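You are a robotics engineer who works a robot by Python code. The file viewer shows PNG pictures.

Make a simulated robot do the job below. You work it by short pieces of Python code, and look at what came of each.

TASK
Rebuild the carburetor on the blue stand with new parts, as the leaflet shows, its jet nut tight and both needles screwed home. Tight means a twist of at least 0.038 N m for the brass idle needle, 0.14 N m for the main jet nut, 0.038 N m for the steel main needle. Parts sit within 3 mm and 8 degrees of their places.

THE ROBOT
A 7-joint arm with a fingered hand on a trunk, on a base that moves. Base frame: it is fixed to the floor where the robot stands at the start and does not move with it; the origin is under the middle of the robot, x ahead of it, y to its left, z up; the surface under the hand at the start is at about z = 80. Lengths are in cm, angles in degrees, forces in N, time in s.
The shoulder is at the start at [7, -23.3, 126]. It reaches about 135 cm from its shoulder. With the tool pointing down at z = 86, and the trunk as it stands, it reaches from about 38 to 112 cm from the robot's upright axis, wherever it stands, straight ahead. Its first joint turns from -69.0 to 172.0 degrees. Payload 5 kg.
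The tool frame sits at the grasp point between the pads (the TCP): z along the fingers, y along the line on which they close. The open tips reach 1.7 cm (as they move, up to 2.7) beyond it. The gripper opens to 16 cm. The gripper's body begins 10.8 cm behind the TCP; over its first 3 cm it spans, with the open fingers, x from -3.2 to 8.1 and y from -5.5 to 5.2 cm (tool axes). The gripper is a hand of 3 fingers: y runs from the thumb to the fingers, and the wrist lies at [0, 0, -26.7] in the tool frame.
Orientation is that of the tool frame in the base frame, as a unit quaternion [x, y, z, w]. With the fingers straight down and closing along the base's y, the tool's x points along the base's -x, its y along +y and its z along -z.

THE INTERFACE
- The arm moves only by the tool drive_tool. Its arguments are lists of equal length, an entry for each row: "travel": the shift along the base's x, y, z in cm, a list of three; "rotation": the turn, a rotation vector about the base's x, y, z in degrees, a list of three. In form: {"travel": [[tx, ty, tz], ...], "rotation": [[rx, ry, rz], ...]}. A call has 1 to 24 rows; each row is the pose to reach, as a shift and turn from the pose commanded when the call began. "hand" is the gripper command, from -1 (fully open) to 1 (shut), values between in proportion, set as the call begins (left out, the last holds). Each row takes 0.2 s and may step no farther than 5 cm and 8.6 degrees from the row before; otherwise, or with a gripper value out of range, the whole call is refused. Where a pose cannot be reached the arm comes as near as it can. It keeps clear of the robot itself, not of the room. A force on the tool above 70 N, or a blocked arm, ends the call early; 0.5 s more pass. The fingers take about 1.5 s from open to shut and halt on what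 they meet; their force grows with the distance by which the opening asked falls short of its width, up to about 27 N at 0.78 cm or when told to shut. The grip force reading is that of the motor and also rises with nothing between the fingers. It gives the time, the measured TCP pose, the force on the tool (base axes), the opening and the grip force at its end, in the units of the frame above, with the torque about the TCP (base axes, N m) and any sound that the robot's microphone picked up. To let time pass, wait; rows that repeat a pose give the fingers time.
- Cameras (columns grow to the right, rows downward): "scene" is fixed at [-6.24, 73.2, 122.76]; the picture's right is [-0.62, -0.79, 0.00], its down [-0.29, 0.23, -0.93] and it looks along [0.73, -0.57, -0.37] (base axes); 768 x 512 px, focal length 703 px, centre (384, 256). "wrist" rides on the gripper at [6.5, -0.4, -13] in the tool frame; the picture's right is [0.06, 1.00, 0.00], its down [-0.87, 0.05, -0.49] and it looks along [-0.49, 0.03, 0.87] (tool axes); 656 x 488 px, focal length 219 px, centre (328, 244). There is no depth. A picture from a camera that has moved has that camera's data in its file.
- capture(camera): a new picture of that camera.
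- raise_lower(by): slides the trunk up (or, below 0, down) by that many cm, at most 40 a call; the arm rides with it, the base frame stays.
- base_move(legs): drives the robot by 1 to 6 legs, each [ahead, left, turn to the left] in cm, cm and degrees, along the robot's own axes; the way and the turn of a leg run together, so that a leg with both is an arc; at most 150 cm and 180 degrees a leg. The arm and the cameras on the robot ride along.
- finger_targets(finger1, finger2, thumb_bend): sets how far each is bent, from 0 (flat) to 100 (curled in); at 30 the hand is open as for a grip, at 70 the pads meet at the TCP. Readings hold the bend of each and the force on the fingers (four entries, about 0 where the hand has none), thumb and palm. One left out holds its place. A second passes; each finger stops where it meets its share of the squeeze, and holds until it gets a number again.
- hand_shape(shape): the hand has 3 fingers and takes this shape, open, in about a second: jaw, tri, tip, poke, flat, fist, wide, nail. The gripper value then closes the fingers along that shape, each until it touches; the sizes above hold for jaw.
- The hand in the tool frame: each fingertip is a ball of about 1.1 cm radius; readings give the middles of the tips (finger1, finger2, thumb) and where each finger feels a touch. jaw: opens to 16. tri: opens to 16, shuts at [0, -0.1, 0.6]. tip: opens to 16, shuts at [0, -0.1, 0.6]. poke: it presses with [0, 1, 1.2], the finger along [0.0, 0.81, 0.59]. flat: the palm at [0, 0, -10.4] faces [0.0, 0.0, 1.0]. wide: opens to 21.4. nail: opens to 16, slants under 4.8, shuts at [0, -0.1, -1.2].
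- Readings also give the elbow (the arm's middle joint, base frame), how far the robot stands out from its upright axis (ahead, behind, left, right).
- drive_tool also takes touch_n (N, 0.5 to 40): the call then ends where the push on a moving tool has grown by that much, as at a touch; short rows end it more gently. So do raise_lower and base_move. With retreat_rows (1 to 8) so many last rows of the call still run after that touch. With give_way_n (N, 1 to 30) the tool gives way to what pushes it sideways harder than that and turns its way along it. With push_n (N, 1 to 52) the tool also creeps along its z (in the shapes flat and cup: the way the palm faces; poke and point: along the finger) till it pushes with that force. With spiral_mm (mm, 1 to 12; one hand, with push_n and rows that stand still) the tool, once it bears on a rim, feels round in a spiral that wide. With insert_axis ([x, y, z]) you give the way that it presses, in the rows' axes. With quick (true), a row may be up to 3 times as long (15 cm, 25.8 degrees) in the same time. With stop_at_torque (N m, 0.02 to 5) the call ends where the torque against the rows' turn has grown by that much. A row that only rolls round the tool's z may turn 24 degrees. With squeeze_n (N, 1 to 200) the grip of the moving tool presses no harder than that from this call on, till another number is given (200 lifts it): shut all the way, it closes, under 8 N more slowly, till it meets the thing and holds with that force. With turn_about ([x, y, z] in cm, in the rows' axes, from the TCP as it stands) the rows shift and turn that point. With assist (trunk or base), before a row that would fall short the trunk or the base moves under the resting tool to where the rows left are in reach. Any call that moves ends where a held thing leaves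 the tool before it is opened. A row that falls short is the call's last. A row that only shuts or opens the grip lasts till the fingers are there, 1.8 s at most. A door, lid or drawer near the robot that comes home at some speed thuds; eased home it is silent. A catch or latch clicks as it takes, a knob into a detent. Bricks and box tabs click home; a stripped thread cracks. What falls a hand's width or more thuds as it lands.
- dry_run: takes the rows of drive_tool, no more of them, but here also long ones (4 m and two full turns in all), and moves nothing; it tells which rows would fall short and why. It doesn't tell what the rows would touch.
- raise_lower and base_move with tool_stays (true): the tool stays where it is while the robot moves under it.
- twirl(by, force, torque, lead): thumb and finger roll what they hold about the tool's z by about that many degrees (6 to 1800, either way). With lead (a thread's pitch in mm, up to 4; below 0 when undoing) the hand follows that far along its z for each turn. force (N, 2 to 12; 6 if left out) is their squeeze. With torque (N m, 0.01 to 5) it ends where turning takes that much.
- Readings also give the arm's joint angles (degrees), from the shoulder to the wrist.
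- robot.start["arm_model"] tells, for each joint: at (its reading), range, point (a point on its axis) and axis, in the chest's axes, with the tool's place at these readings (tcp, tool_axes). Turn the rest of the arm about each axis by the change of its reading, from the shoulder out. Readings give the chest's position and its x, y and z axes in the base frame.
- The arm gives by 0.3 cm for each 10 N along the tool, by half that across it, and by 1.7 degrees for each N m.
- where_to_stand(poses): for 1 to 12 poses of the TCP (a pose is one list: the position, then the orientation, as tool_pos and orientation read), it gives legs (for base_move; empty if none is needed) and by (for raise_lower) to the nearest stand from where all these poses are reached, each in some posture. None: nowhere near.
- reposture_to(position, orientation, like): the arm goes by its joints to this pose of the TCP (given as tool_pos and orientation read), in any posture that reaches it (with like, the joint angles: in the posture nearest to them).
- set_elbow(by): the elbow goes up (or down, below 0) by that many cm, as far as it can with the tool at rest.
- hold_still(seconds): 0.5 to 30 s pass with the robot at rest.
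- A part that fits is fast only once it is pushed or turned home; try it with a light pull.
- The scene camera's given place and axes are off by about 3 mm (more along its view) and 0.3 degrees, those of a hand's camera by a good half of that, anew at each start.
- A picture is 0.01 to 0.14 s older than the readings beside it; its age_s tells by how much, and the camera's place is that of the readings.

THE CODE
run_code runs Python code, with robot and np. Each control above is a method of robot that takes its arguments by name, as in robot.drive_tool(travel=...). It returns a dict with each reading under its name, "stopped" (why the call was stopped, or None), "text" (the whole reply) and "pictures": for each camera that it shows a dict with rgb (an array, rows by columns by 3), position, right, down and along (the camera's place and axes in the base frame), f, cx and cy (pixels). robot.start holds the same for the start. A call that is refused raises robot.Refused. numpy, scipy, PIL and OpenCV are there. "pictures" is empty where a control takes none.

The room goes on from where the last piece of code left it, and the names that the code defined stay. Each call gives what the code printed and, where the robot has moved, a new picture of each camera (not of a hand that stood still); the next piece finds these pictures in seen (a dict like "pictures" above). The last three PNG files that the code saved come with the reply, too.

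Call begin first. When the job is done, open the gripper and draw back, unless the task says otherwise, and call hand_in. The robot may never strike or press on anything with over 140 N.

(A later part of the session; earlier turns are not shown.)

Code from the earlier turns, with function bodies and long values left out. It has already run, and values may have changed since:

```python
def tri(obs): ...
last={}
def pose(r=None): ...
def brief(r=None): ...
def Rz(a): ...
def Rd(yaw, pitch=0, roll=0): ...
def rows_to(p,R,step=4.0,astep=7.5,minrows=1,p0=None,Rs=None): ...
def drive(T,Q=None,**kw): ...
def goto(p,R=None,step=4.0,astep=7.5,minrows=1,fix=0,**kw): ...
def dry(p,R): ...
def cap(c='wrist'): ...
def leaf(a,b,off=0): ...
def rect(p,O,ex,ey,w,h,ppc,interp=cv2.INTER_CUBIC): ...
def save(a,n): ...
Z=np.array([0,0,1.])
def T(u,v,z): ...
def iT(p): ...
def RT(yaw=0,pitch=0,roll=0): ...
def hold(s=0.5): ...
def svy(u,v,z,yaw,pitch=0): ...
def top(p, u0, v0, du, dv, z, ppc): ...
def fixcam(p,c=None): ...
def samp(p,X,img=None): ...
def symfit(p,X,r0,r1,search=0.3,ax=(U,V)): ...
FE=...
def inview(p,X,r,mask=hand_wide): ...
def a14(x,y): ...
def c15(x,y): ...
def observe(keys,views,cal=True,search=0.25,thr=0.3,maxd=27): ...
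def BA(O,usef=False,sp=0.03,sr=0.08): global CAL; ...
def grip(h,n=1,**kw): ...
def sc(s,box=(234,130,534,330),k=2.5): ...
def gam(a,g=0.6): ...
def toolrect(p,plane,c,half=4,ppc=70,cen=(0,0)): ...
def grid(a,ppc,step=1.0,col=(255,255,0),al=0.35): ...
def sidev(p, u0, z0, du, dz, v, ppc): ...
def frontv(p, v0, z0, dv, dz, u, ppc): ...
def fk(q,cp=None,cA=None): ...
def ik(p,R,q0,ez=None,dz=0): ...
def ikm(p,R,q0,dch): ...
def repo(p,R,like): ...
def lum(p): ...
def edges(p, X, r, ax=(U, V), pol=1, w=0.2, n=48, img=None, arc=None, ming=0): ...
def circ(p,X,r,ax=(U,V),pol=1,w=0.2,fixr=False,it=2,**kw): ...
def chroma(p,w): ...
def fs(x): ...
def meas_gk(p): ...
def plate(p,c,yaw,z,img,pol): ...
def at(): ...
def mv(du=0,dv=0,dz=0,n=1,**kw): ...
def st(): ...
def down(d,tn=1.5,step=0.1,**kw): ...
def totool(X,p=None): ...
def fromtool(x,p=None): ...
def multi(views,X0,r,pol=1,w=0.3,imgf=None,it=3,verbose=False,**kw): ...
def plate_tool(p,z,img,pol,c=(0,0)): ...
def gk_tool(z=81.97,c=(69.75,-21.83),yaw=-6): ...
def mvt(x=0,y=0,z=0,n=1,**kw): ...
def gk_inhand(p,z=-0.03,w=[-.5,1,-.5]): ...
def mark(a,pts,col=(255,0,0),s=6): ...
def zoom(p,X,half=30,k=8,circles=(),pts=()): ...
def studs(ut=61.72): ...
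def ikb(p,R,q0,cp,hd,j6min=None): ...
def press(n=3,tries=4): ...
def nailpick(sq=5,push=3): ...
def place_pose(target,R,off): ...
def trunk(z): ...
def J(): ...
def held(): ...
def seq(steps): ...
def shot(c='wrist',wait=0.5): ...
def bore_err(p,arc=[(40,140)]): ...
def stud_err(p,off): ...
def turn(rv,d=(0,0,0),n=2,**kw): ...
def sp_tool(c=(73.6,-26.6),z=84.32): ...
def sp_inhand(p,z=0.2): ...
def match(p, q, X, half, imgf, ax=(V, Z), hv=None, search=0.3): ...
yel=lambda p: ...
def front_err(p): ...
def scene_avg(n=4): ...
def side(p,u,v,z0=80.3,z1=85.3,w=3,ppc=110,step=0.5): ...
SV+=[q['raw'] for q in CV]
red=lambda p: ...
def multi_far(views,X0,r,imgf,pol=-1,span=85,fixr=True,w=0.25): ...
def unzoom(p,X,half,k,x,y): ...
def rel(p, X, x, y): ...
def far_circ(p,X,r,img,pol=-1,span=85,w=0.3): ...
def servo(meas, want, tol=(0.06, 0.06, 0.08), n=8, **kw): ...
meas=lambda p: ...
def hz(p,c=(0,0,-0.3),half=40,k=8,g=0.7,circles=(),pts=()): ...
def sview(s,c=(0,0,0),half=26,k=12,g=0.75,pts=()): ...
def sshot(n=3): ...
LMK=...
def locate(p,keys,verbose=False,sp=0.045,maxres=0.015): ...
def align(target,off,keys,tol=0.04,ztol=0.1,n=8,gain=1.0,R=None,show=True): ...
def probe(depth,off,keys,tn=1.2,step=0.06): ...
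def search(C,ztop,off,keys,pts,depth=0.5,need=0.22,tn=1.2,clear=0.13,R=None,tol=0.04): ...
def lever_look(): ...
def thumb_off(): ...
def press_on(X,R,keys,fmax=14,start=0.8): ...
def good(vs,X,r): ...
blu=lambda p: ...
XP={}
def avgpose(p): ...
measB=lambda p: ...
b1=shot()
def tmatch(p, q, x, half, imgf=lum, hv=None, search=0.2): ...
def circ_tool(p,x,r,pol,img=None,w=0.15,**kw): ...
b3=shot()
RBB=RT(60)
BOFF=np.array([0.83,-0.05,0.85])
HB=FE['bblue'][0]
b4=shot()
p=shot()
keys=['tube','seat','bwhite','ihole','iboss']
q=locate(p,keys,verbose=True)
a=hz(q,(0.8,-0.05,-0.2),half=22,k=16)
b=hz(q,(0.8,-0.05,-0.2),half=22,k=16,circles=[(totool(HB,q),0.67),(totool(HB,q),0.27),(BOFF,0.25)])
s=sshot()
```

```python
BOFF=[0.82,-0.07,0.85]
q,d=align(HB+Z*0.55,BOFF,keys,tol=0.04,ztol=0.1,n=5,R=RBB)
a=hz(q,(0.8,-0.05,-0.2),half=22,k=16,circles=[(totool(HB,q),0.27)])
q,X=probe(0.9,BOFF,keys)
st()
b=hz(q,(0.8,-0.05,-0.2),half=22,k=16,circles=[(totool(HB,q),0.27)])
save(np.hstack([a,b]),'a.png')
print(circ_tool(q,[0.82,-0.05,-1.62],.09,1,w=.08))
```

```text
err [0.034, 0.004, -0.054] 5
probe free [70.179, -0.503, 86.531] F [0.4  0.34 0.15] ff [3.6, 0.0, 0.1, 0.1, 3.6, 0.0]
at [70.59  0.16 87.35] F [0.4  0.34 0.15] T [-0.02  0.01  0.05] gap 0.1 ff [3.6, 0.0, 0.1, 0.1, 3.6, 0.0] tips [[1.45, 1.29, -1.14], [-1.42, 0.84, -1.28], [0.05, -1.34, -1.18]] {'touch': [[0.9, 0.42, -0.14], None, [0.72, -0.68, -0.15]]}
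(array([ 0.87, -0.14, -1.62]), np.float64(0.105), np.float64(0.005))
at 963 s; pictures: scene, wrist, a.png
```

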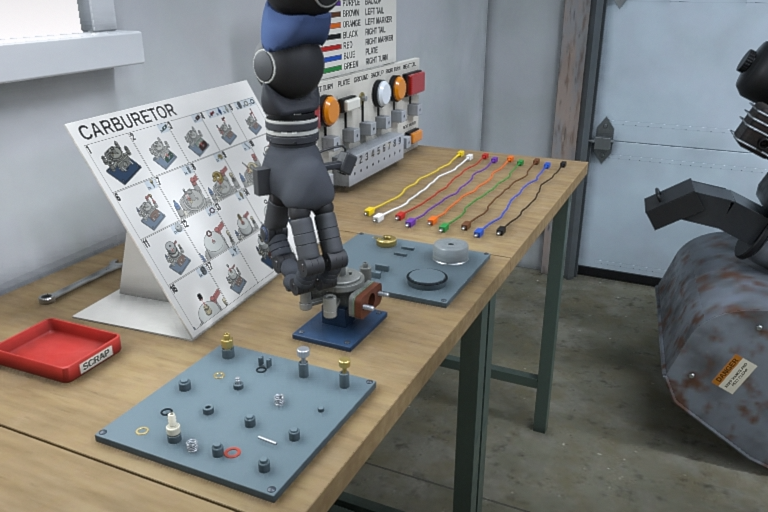

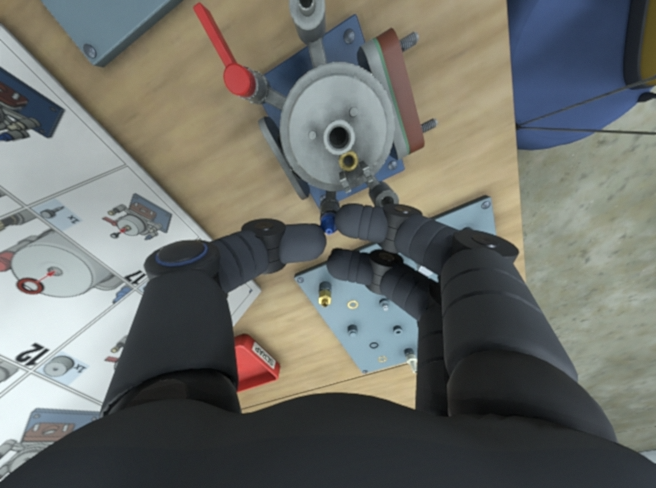

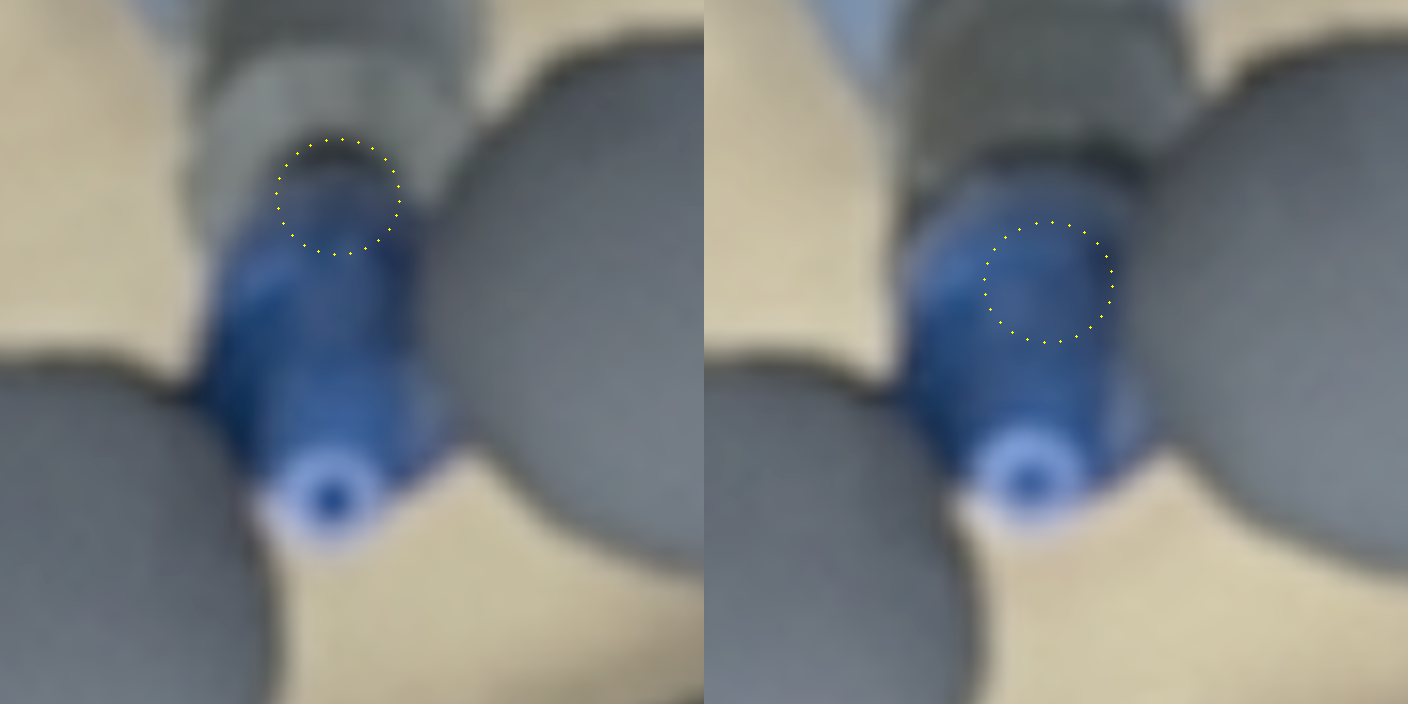

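```python
q,X=probe(0.7,BOFF,keys,tn=1.5)
st()
a=hz(q,(0.8,-0.05,-0.2),half=22,k=16,circles=[(totool(HB,q),0.67)])
print(circ_tool(q,[0.85,-0.12,-1.62],.09,1,w=.08))
s=sshot()
save(np.hstack([a,gam(zoom(s,HB+Z*0.8,22,16),0.7)]),'a.png')
```

```text
probe TOUCH [70.158, -0.421, 86.12] F [ 1.67 -0.73  0.4 ] ff [3.1, 0.1, 0.0, 0.0, 4.4, 0.1]
at [70.56  0.4  87.  ] F [ 1.67 -0.73  0.4 ] T [-0.01 -0.    0.03] gap 0.09 ff [3.1, 0.1, 0.0, 0.0, 4.4, 0.1] tips [[1.45, 1.29, -1.14], [-1.42, 0.84, -1.28], [0.05, -1.34, -1.18]] {'touch': [[0.91, 0.5, -0.24], None, [0.68, -0.73, -0.03]]}
(array([ 0.86, -0.16, -1.62]), np.float64(0.072), np.float64(0.004))
at 966 s; pictures: scene, wrist, a.png
```

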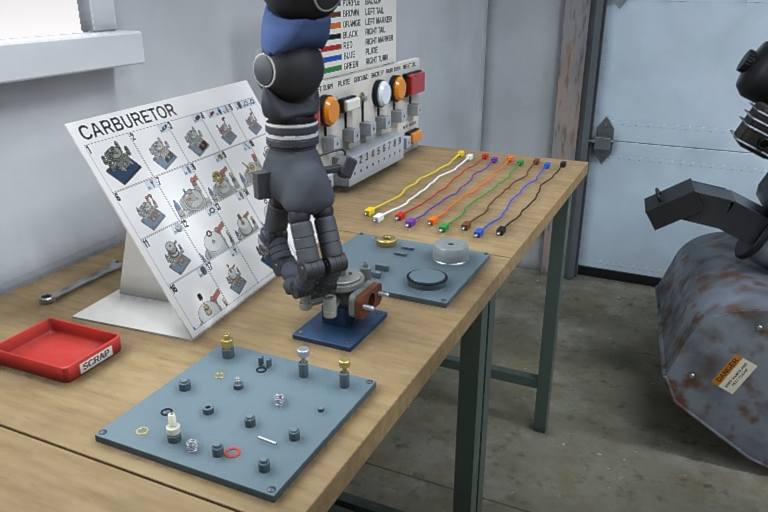

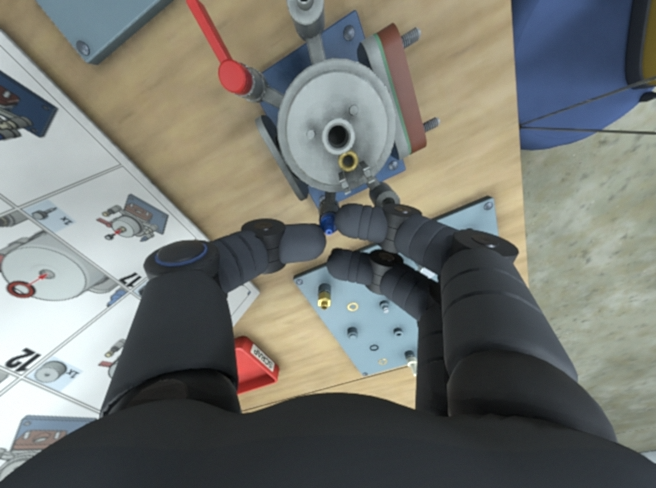

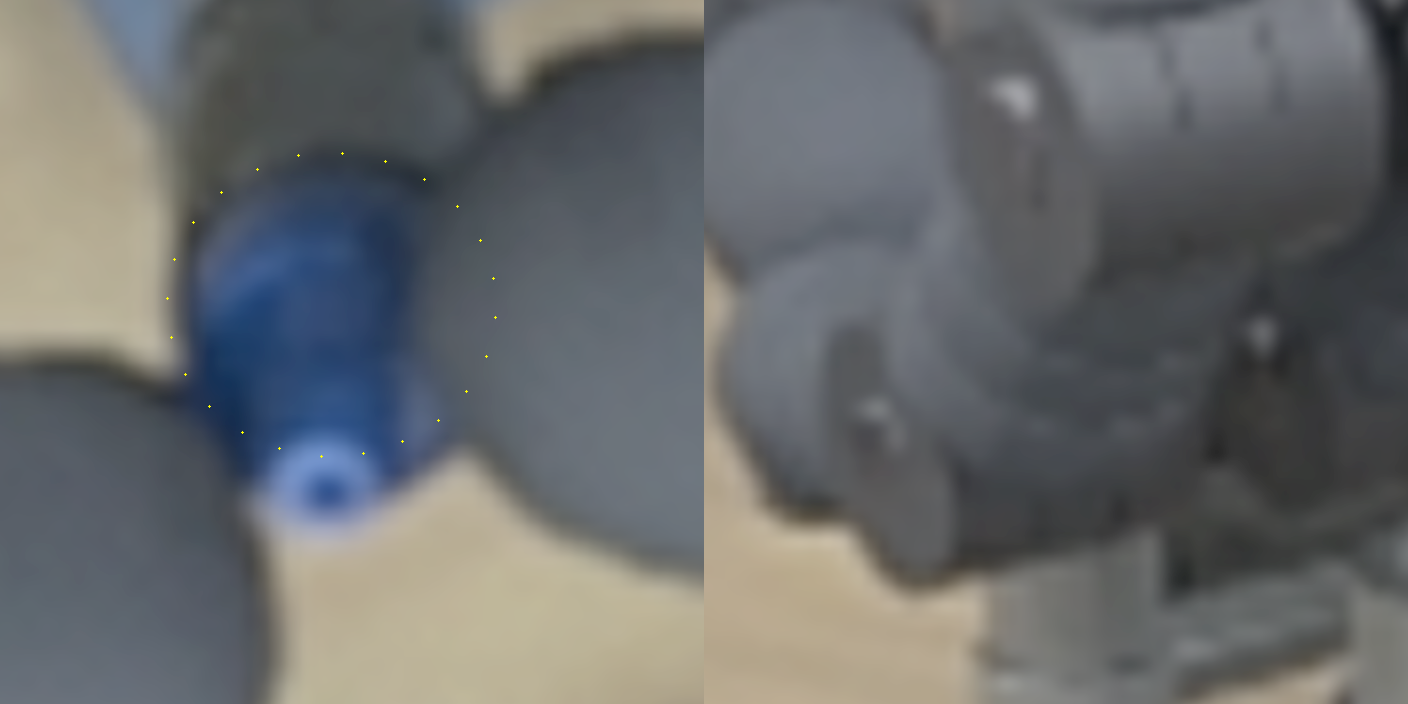

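```python
for i in range(3):
    r=mv(du=0.02 if i==0 else 0,dz=-0.08);hold();st()
    if last['mean force'][2]>2: break
grip(0.8,n=3);st()
mv(dz=3.5,n=6)
q=locate(shot(),keys)
s=sshot()
a=zoom(q,HB+Z*0.8,22,16)
save(np.hstack([gam(a,.7),gam(zoom(s,HB+Z*0.8,22,16),0.7)]),'a.png')
```

```text
at [70.56  0.37 86.95] F [ 0.86 -0.02  0.69] T [ 0.02 -0.01 -0.01] gap 0.09 ff [3.6, 0.0, 0.0, 0.0, 4.0, 0.1] tips [[1.45, 1.29, -1.14], [-1.42, 0.84, -1.28], [0.06, -1.44, -1.22]] {'touch': [[0.93, 0.5, -0.26], None, [0.65, -0.75, -0.14]]}
at [70.54  0.29 87.02] F [-0.18  0.62  0.96] T [ 0.    0.01 -0.02] gap 0.09 ff [4.1, 0.0, 0.1, 0.0, 3.5, 0.0] tips [[1.45, 1.29, -1.14], [-1.42, 0.84, -1.28], [0.06, -1.44, -1.22]] {'touch': [[0.94, 0.54, -0.17], None, [0.73, -0.66, -0.08]]}
at [70.53  0.31 86.99] F [0.86 1.64 3.63] T [-0.03  0.01  0.02] gap 0.13 ff [4.7, 0.1, 0.0, 0.0, 4.7, 0.0] tips [[1.45, 1.29, -1.14], [-1.42, 0.84, -1.28], [0.0, -1.39, -1.29]] {'touch': [[0.88, 0.5, -0.15], None, [0.63, -0.74, -0.14]]}
at [70.58  0.17 86.73] F [0.3  0.67 0.92] T [-0.01 -0.   -0.03] gap 1.62 ff [0.1, 0.0, 0.1, 0.1, 0.1, 0.0] tips [[1.5, 1.9, -1.17], [-1.49, 1.77, -1.08], [-0.02, -2.06, -1.38]]
at 973 s; pictures: scene, wrist, a.png
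```

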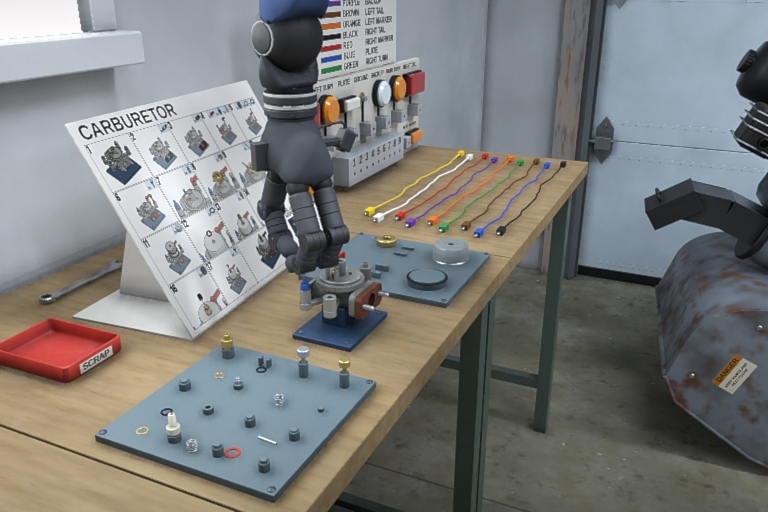

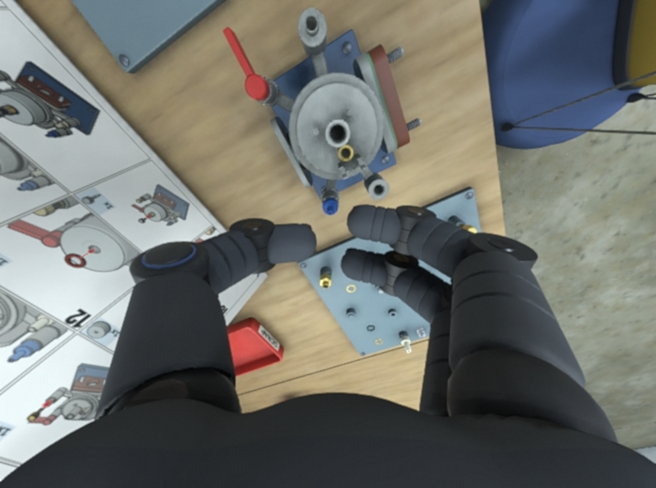

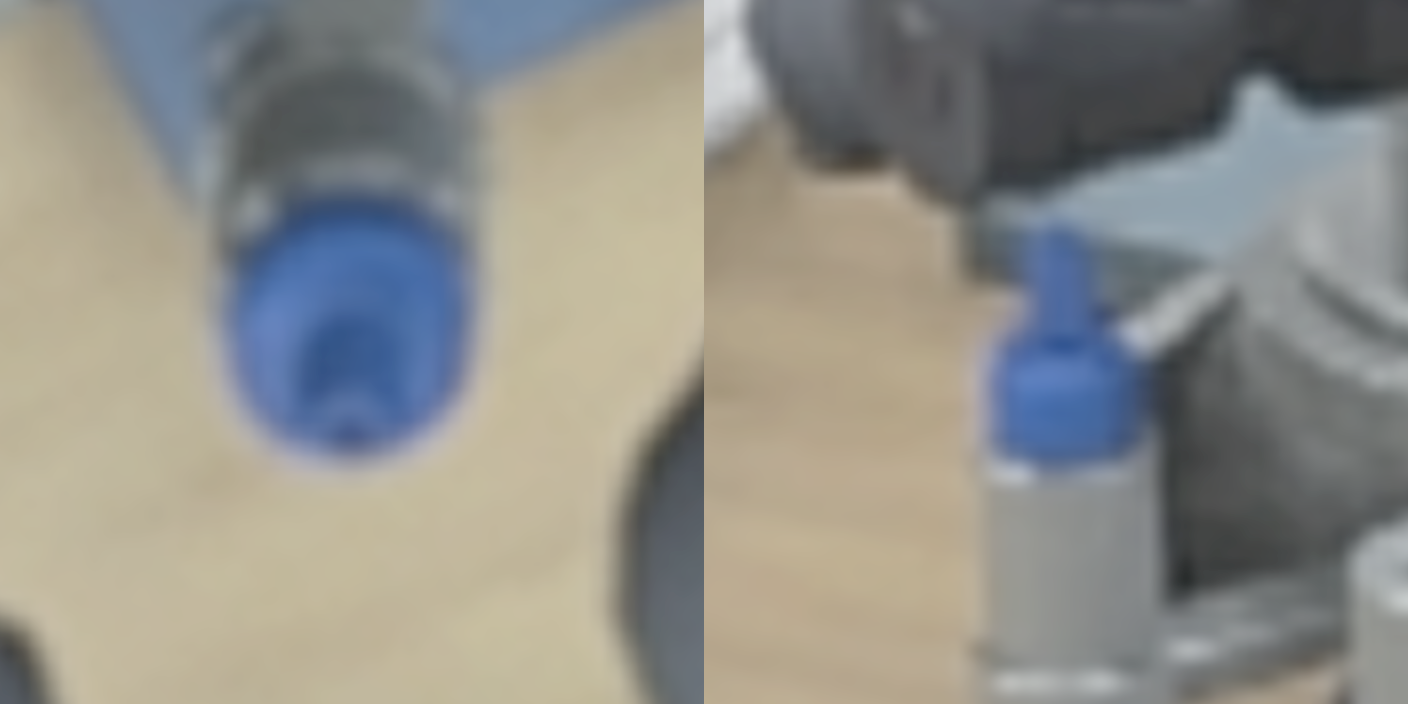

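```python
grip(0.7,n=2)
press_on(HB+Z*1.79,RBB,keys,fmax=12)
mv(dz=2,n=3)
q=locate(shot(),keys)
s=sshot()
a=zoom(q,HB+Z*0.8,22,16)
save(np.hstack([gam(a,.7),gam(zoom(s,HB+Z*0.8,22,16),0.7)]),'a.png')
print({k:iT(v) for k,v in XP.items()})
```

```text
first touch True [70.35 -0.52 88.66]
-0.01 3.5 -1.35  | -0.05 5.2 -1.35  | -0.05 5.8 -1.35  | -0.03 8.2 -1.35  | -0.06 10.4 -1.35  | -0.04 10.6 -1.35  | -0.07 12.3 -1.31  | 
second touch [70.25 -0.47 88.57]
{'wtop': array([70.22, 24.45, 83.96]), 'steel': array([65.03,  8.85, 84.26]), 'brass': array([59.73,  8.97, 84.42]), 'fn': array([70.23, 14.11, 82.17]), 'bcol': array([70.24, 19.29, 82.44])}
at 991 s; pictures: scene, wrist, a.png
```

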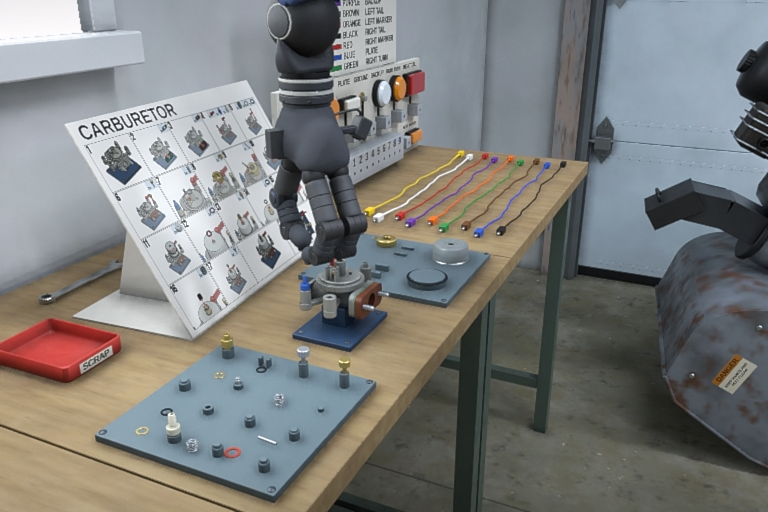

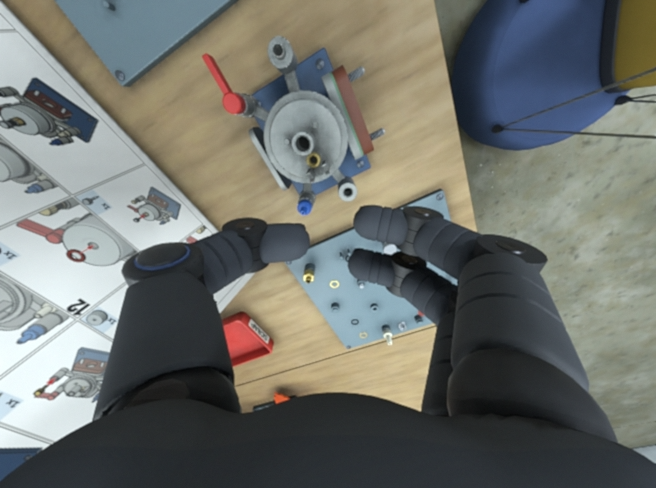

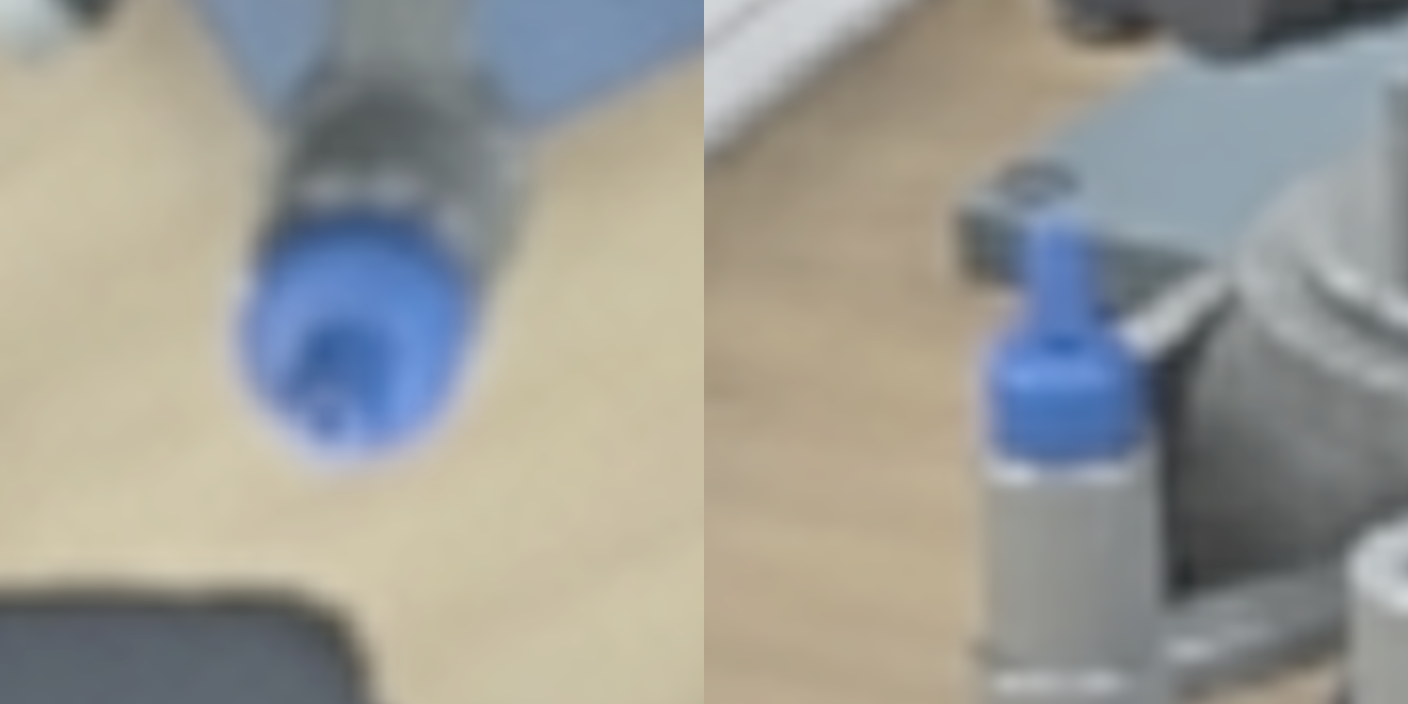

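```python
mv(dz=3,n=2)
R90=RT(90)
goto(place_pose(XP['wtop']+Z*10,R90,[0.775,-0.08,0]),R90,step=3,astep=6)
grip(0.76,n=2)
goto(place_pose(XP['wtop']+Z*1.2,R90,[0.775,-0.08,0]),R90,step=2)
p=shot();st()
save(gam(zoom(p,XP['wtop']-Z*1,45,9,circles=[(XP['wtop'],0.36),(XP['wtop']-Z*1.36,0.65)]),0.9),'a.png')
```

```text
at [70.04 25.21 85.21] F [-0.39 -0.16 -0.04] T [ 0.01 -0.03 -0.02] gap 1.97 ff [0.0, 0.0, 0.1, 0.1, 0.1, 0.0] tips [[1.5, 2.09, -1.11], [-1.51, 1.94, -1.25], [-0.01, -2.09, -1.41]]
at 998 s; pictures: scene, wrist, a.png
```

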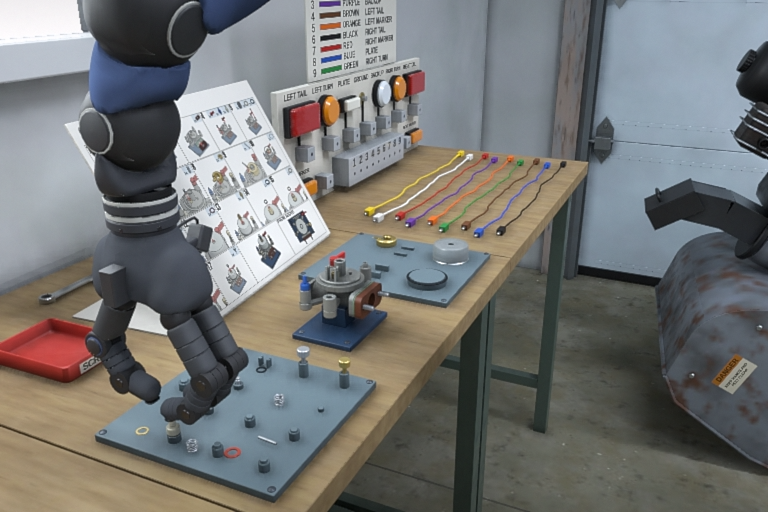

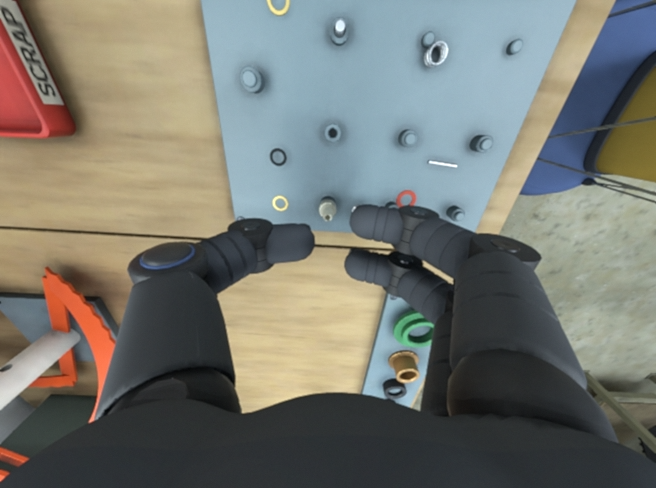

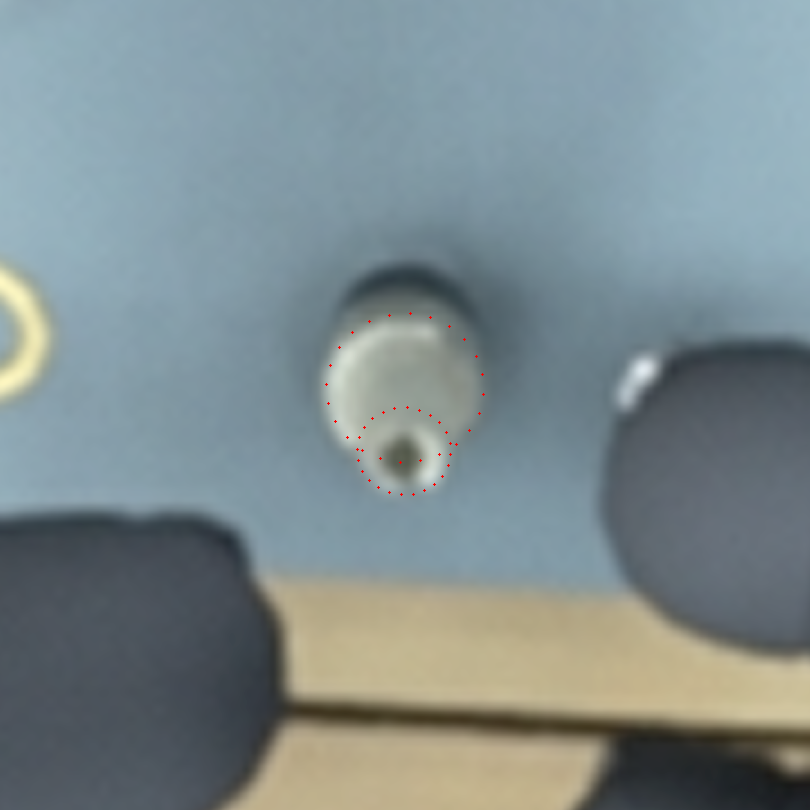

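```python
def mw(p):
    X,r,res,n=circ(p,XP['wtop'],0.17,pol=1,w=0.12,it=3);print('   ',iT(X),round(r,3),round(res,3));return X
print(iT(mw(p)))
goto(place_pose(XP['wtop']-Z*1.0,R90,[0.775,-0.08,0]),R90,step=0.5,touch_n=2)
p,d=servo(mw,[0.775,-0.08,-1.0],tol=(0.06,0.05,0.2),n=3)
r=down(0.85,tn=1.5)
p,d=servo(mw,[0.775,-0.08,-1.88],tol=(0.06,0.04,0.08),n=5,touch_n=2)
st()
save(hz(p,(0.8,0,-0.5),45,9,circles=[((0.775,-0.08,-0.52),0.65),((0.775,-0.08,-1.88),0.36)]),'a.png')
```

```text
[70.23 24.5  83.96] 0.157 0.005
[70.23 24.5  83.96]
    [70.34 24.59 83.96] 0.161 0.0
  err [ 0.09  0.09 -0.01]
    [70.26 24.5  83.96] 0.157 0.0
  err [-0.04 -0.01  0.09]
    [70.22 24.48 83.96] 0.161 0.001
  err [-0.04  0.01 -0.01]
at [70.36 25.17 82.16] F [ 0.16  0.07 -0.19] T [0.   0.02 0.  ] gap 1.97 ff [0.0, 0.0, 0.0, 0.0, 0.1, 0.0] tips [[1.5, 2.09, -1.11], [-1.51, 1.94, -1.25], [-0.01, -2.09, -1.41]]
at 1004 s; pictures: scene, wrist, a.png
```

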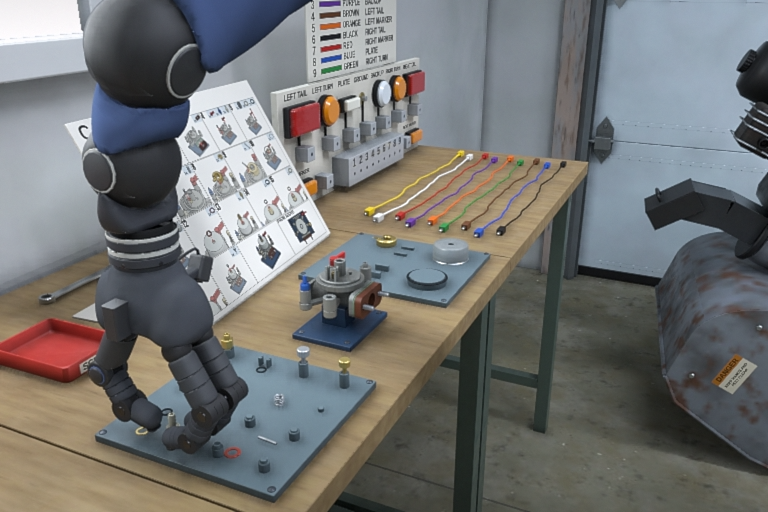

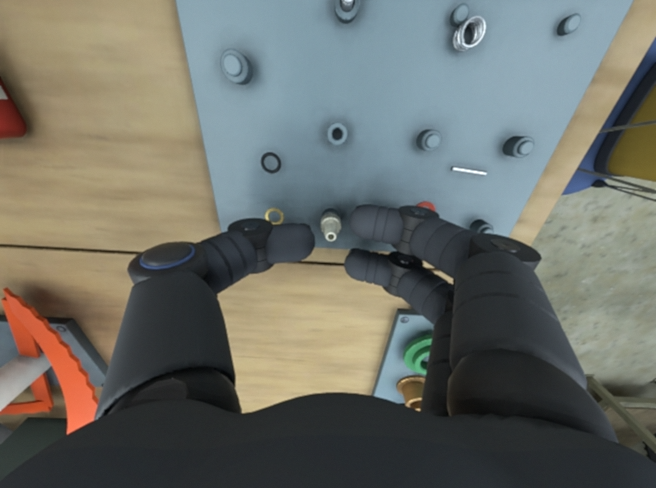

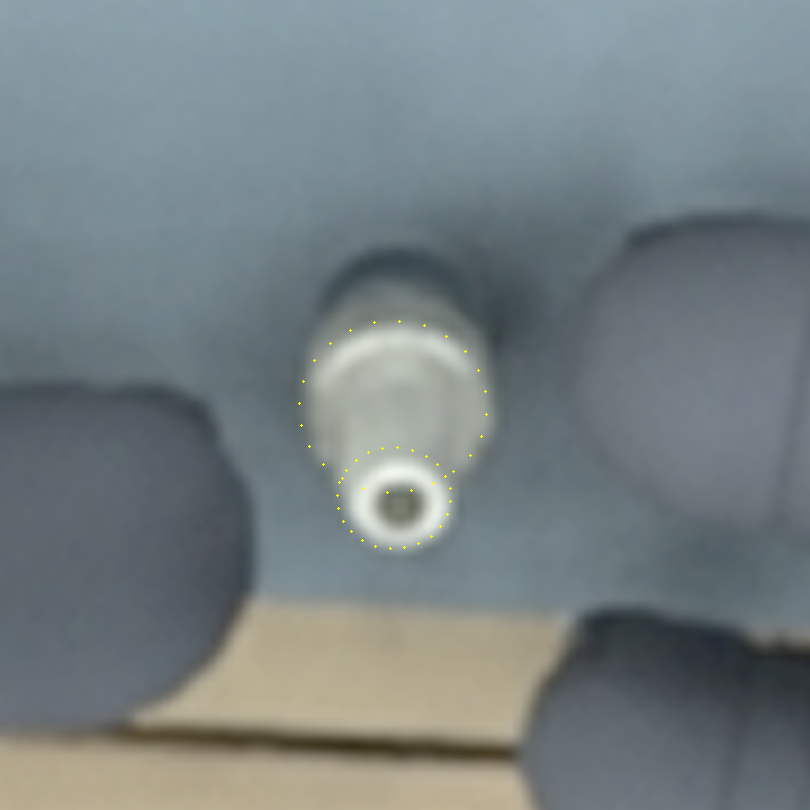

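```python
grip(1.0,n=4,squeeze_n=4);hold(0.7);st()
p=shot();print(circ_tool(p,[0.775,-0.08,-1.88],.16,1,w=.12))
a=hz(p,(0.8,0,-0.5),28,12,circles=[((0.775,-0.08,-0.52),0.65),((0.775,-0.08,-1.88),0.36)])
r=drive([Z*0.15*(i+1) for i in range(10)],touch_n=3);print(r['stopped']);st()
p=shot();print(circ_tool(p,[0.775,-0.08,-1.88],.16,1,w=.12))
b=hz(p,(0.8,0,-0.5),28,12,circles=[((0.775,-0.08,-0.52),0.65),((0.775,-0.08,-1.88),0.36)])
save(np.hstack([a,b]),'a.png')
```

```text
at [70.36 25.17 82.16] F [ 0.12 -0.01  0.04] T [-0.02 -0.01  0.  ] gap 0.23 ff [2.9, 0.0, 0.0, 0.1, 2.7, 0.0] tips [[1.46, 1.28, -1.16], [-1.51, 0.8, -1.31], [0.01, -1.33, -1.37]] {'touch': [[0.87, 0.59, -0.1], None, [0.64, -0.64, -0.18]]}
(array([ 0.08,  0.53, -1.88]), np.float64(0.997), np.float64(0.021))
stopped in row 6: the held thing left the tool; the commanded pose is now the measured one
at [70.29 25.23 82.69] F [ 0.27  0.31 -0.4 ] T [0.04 0.04 0.03] gap 0.01 ff [0.3, 0.0, 0.1, 0.0, 0.1, 0.1] tips [[1.55, 0.91, -1.29], [-1.51, 0.8, -1.31], [0.03, -1.15, -1.48]] 
(array([ 0.83, -0.  , -1.88]), np.float64(0.165), np.float64(0.011))
at 1009 s; pictures: scene, wrist, a.png
```

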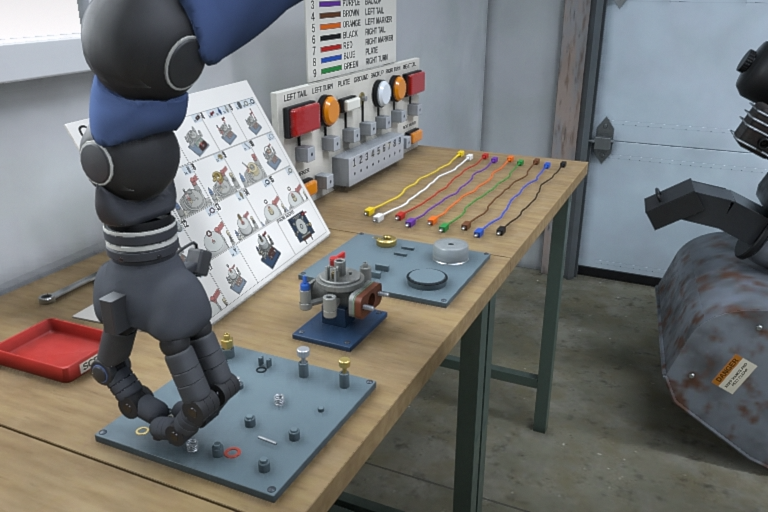

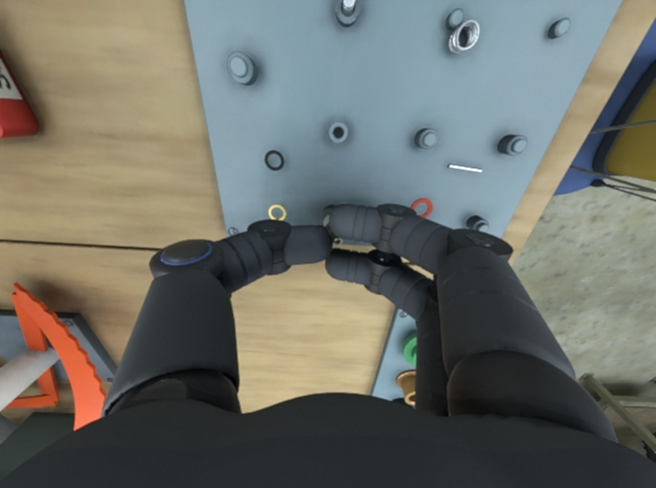

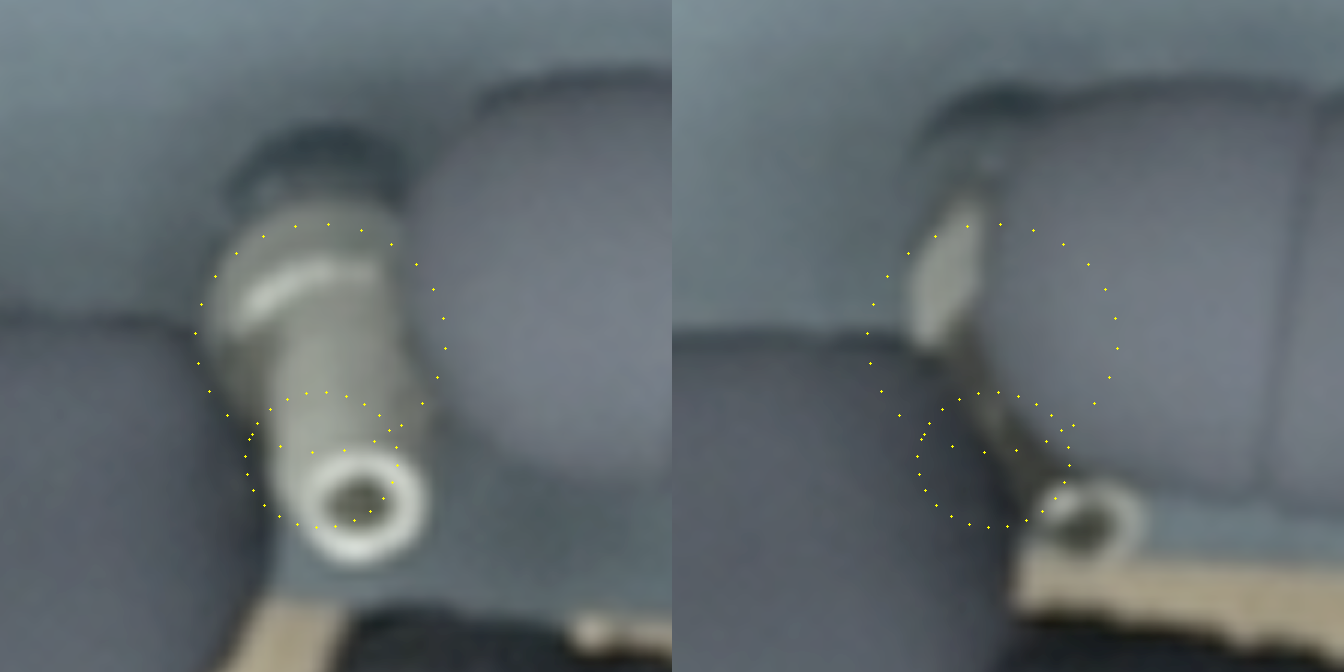

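```python
for h in [0.9,0.76]:
    grip(h,n=2);st()
hold(1)
p=shot();print(iT(mw(p)))
s=sshot()
save(np.hstack([hz(p,(0.8,0,0),28,12),gam(zoom(s,XP['wtop']-Z*1.5,28,12),0.8)]),'a.png')
save(np.hstack([gam(zoom(SV if isinstance(SV,dict) and 'rgb' in SV else s,XP['wtop']-Z*1.5,28,12),0.8)]),'b.png')
```

```text
at [70.26 25.23 82.7 ] F [0.23 0.08 0.1 ] T [ 0.02 -0.01  0.03] gap 0.66 ff [0.1, 0.0, 0.0, 0.0, 0.0, 0.0] tips [[1.52, 1.38, -1.24], [-1.46, 1.52, -1.04], [0.06, -1.63, -1.25]] 
at [70.27 25.24 82.7 ] F [ 0.01 -0.05  0.1 ] T [ 0.03 -0.    0.02] gap 1.85 ff [0.0, 0.0, 0.0, 0.0, 0.0, 0.0] tips [[1.53, 2.01, -1.22], [-1.43, 2.01, -1.04], [-0.04, -2.15, -1.3]] 
    [70.31 24.53 83.96] 0.159 0.0
[70.31 24.53 83.96]
at 1013 s; pictures: scene, wrist, a.png, b.png
```

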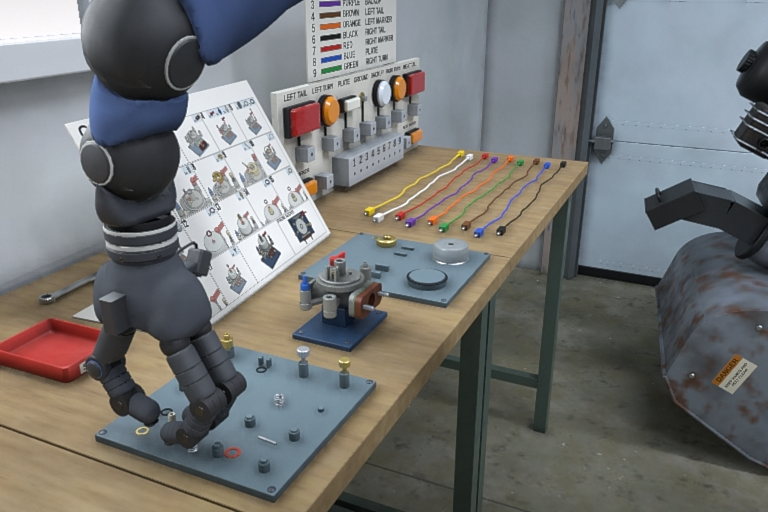

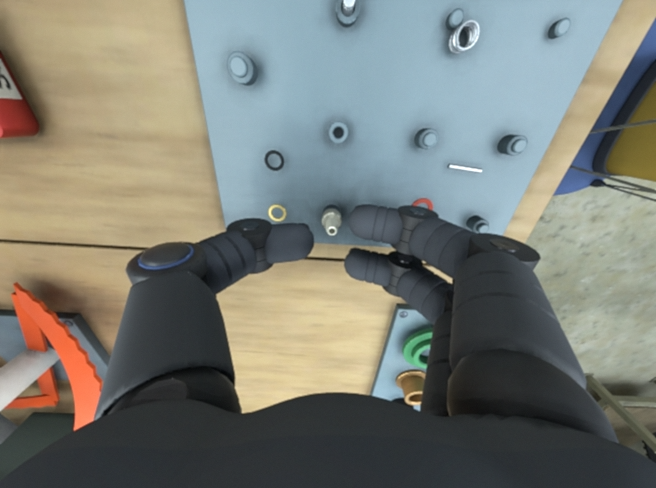

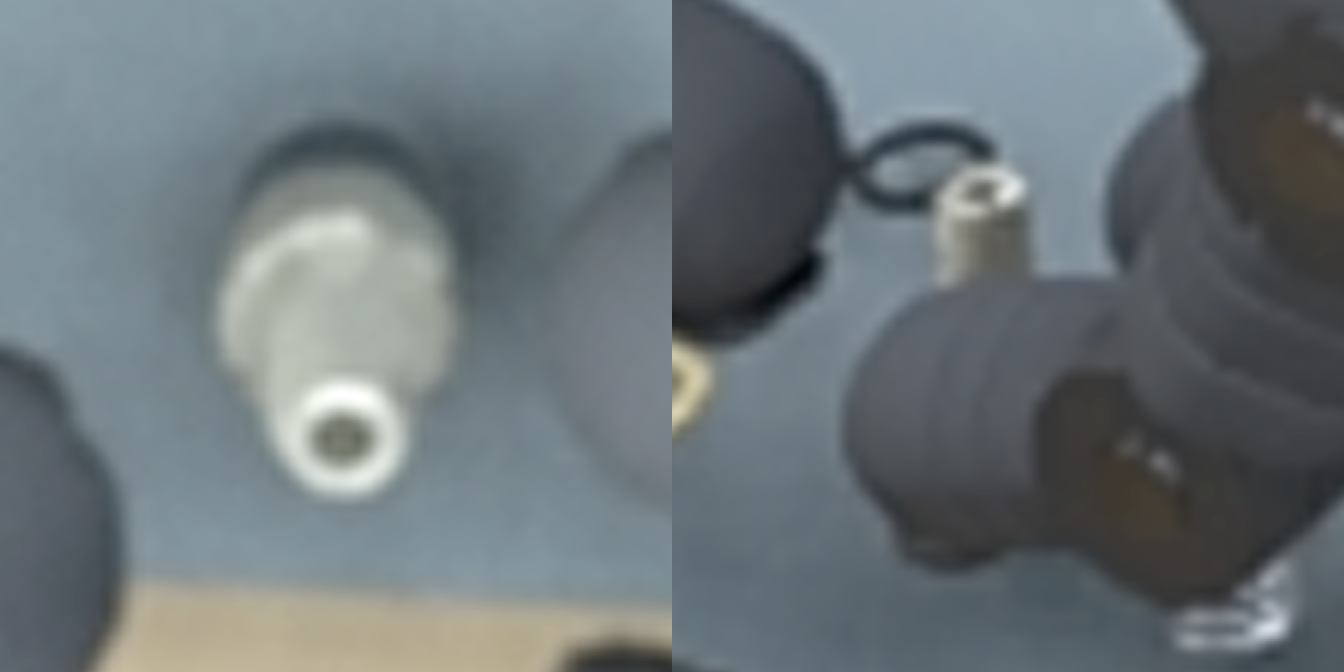

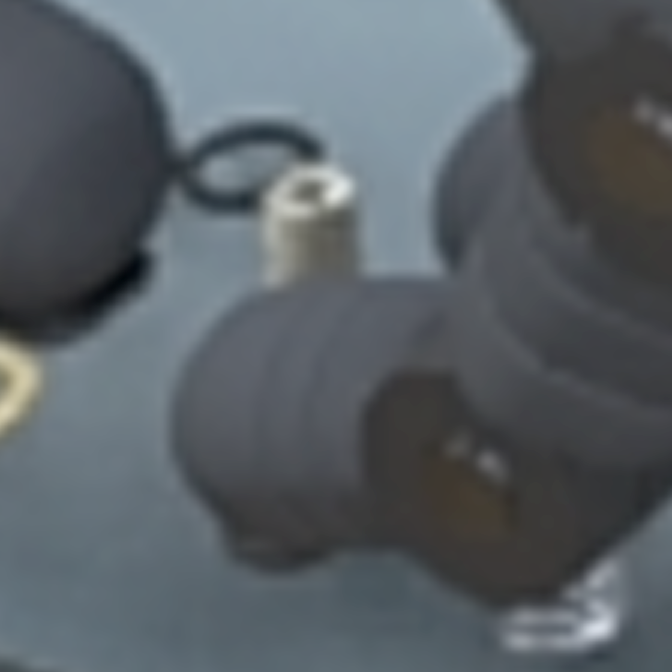

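```python
p,d=servo(mw,[0.79,-0.05,-1.98],tol=(0.05,0.04,0.08),n=6,touch_n=2)
ims=[]
def wt(p,x=(0.78,-0.05,-1.98)):
    return circ_tool(p,list(x),.16,1,w=.14,fixr=True)
for h in [0.86,0.9,0.94,0.98]:
    grip(h,n=3,squeeze_n=4);p=shot();st();print(h,wt(p))
    ims.append(hz(p,(0.8,0,-0.7),22,9))
save(np.hstack(ims),'a.png')
```

```text
[70.3  24.53 83.96] 0.16 0.0
  err [-0.08  0.03 -0.76]
    [70.38 24.55 83.96] 0.161 0.003
  err [ 0.03  0.03 -0.01]
at [70.27 25.2  81.97] F [0.03 0.06 0.06] T [ 0.02  0.02 -0.01] gap 1.19 ff [0.0, 0.0, 0.1, 0.1, 0.0, 0.0] tips [[1.51, 1.61, -1.16], [-1.46, 1.6, -1.18], [0.0, -1.76, -1.35]] 
0.86 (array([ 0.77, -0.03, -1.98]), np.float64(0.16), np.float64(0.0))
at [70.27 25.2  81.97] F [0.26 0.16 0.04] T [ 0.06  0.01 -0.04] gap 0.77 ff [0.0, 0.0, 0.0, 0.0, 0.0, 0.1] tips [[1.6, 1.45, -1.07], [-1.52, 1.45, -1.14], [0.0, -1.61, -1.44]] 
0.9 (array([ 0.77, -0.03, -1.98]), np.float64(0.16), np.float64(0.0))
at [70.27 25.2  81.97] F [-0.28  0.14 -0.5 ] T [0.01 0.04 0.  ] gap 0.59 ff [1.8, 0.1, 0.1, 0.1, 1.8, 0.0] tips [[1.52, 1.39, -1.21], [-1.45, 1.05, -1.34], [-0.01, -1.48, -1.41]] {'touch': [[0.87, 0.64, -0.33], None, [0.72, -0.66, -0.26]]}
0.94 (array([ 0.77,  0.03, -1.98]), np.float64(0.16), np.float64(0.001))
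at [70.26 25.21 81.98] F [-0.23  0.01  0.45] T [ 0.01 -0.02 -0.02] gap 0.56 ff [2.3, 0.0, 0.0, 0.1, 2.3, 0.1] tips [[1.51, 1.27, -1.18], [-1.45, 1.05, -1.34], [-0.01, -1.48, -1.41]] {'touch': [[0.92, 0.58, -0.2], None, [0.64, -0.66, -0.1]]}
0.98 (array([ 0.78,  0.02, -1.98]), np.float64(0.16), np.float64(0.0))
at 1021 s; pictures: scene, wrist, a.png
```

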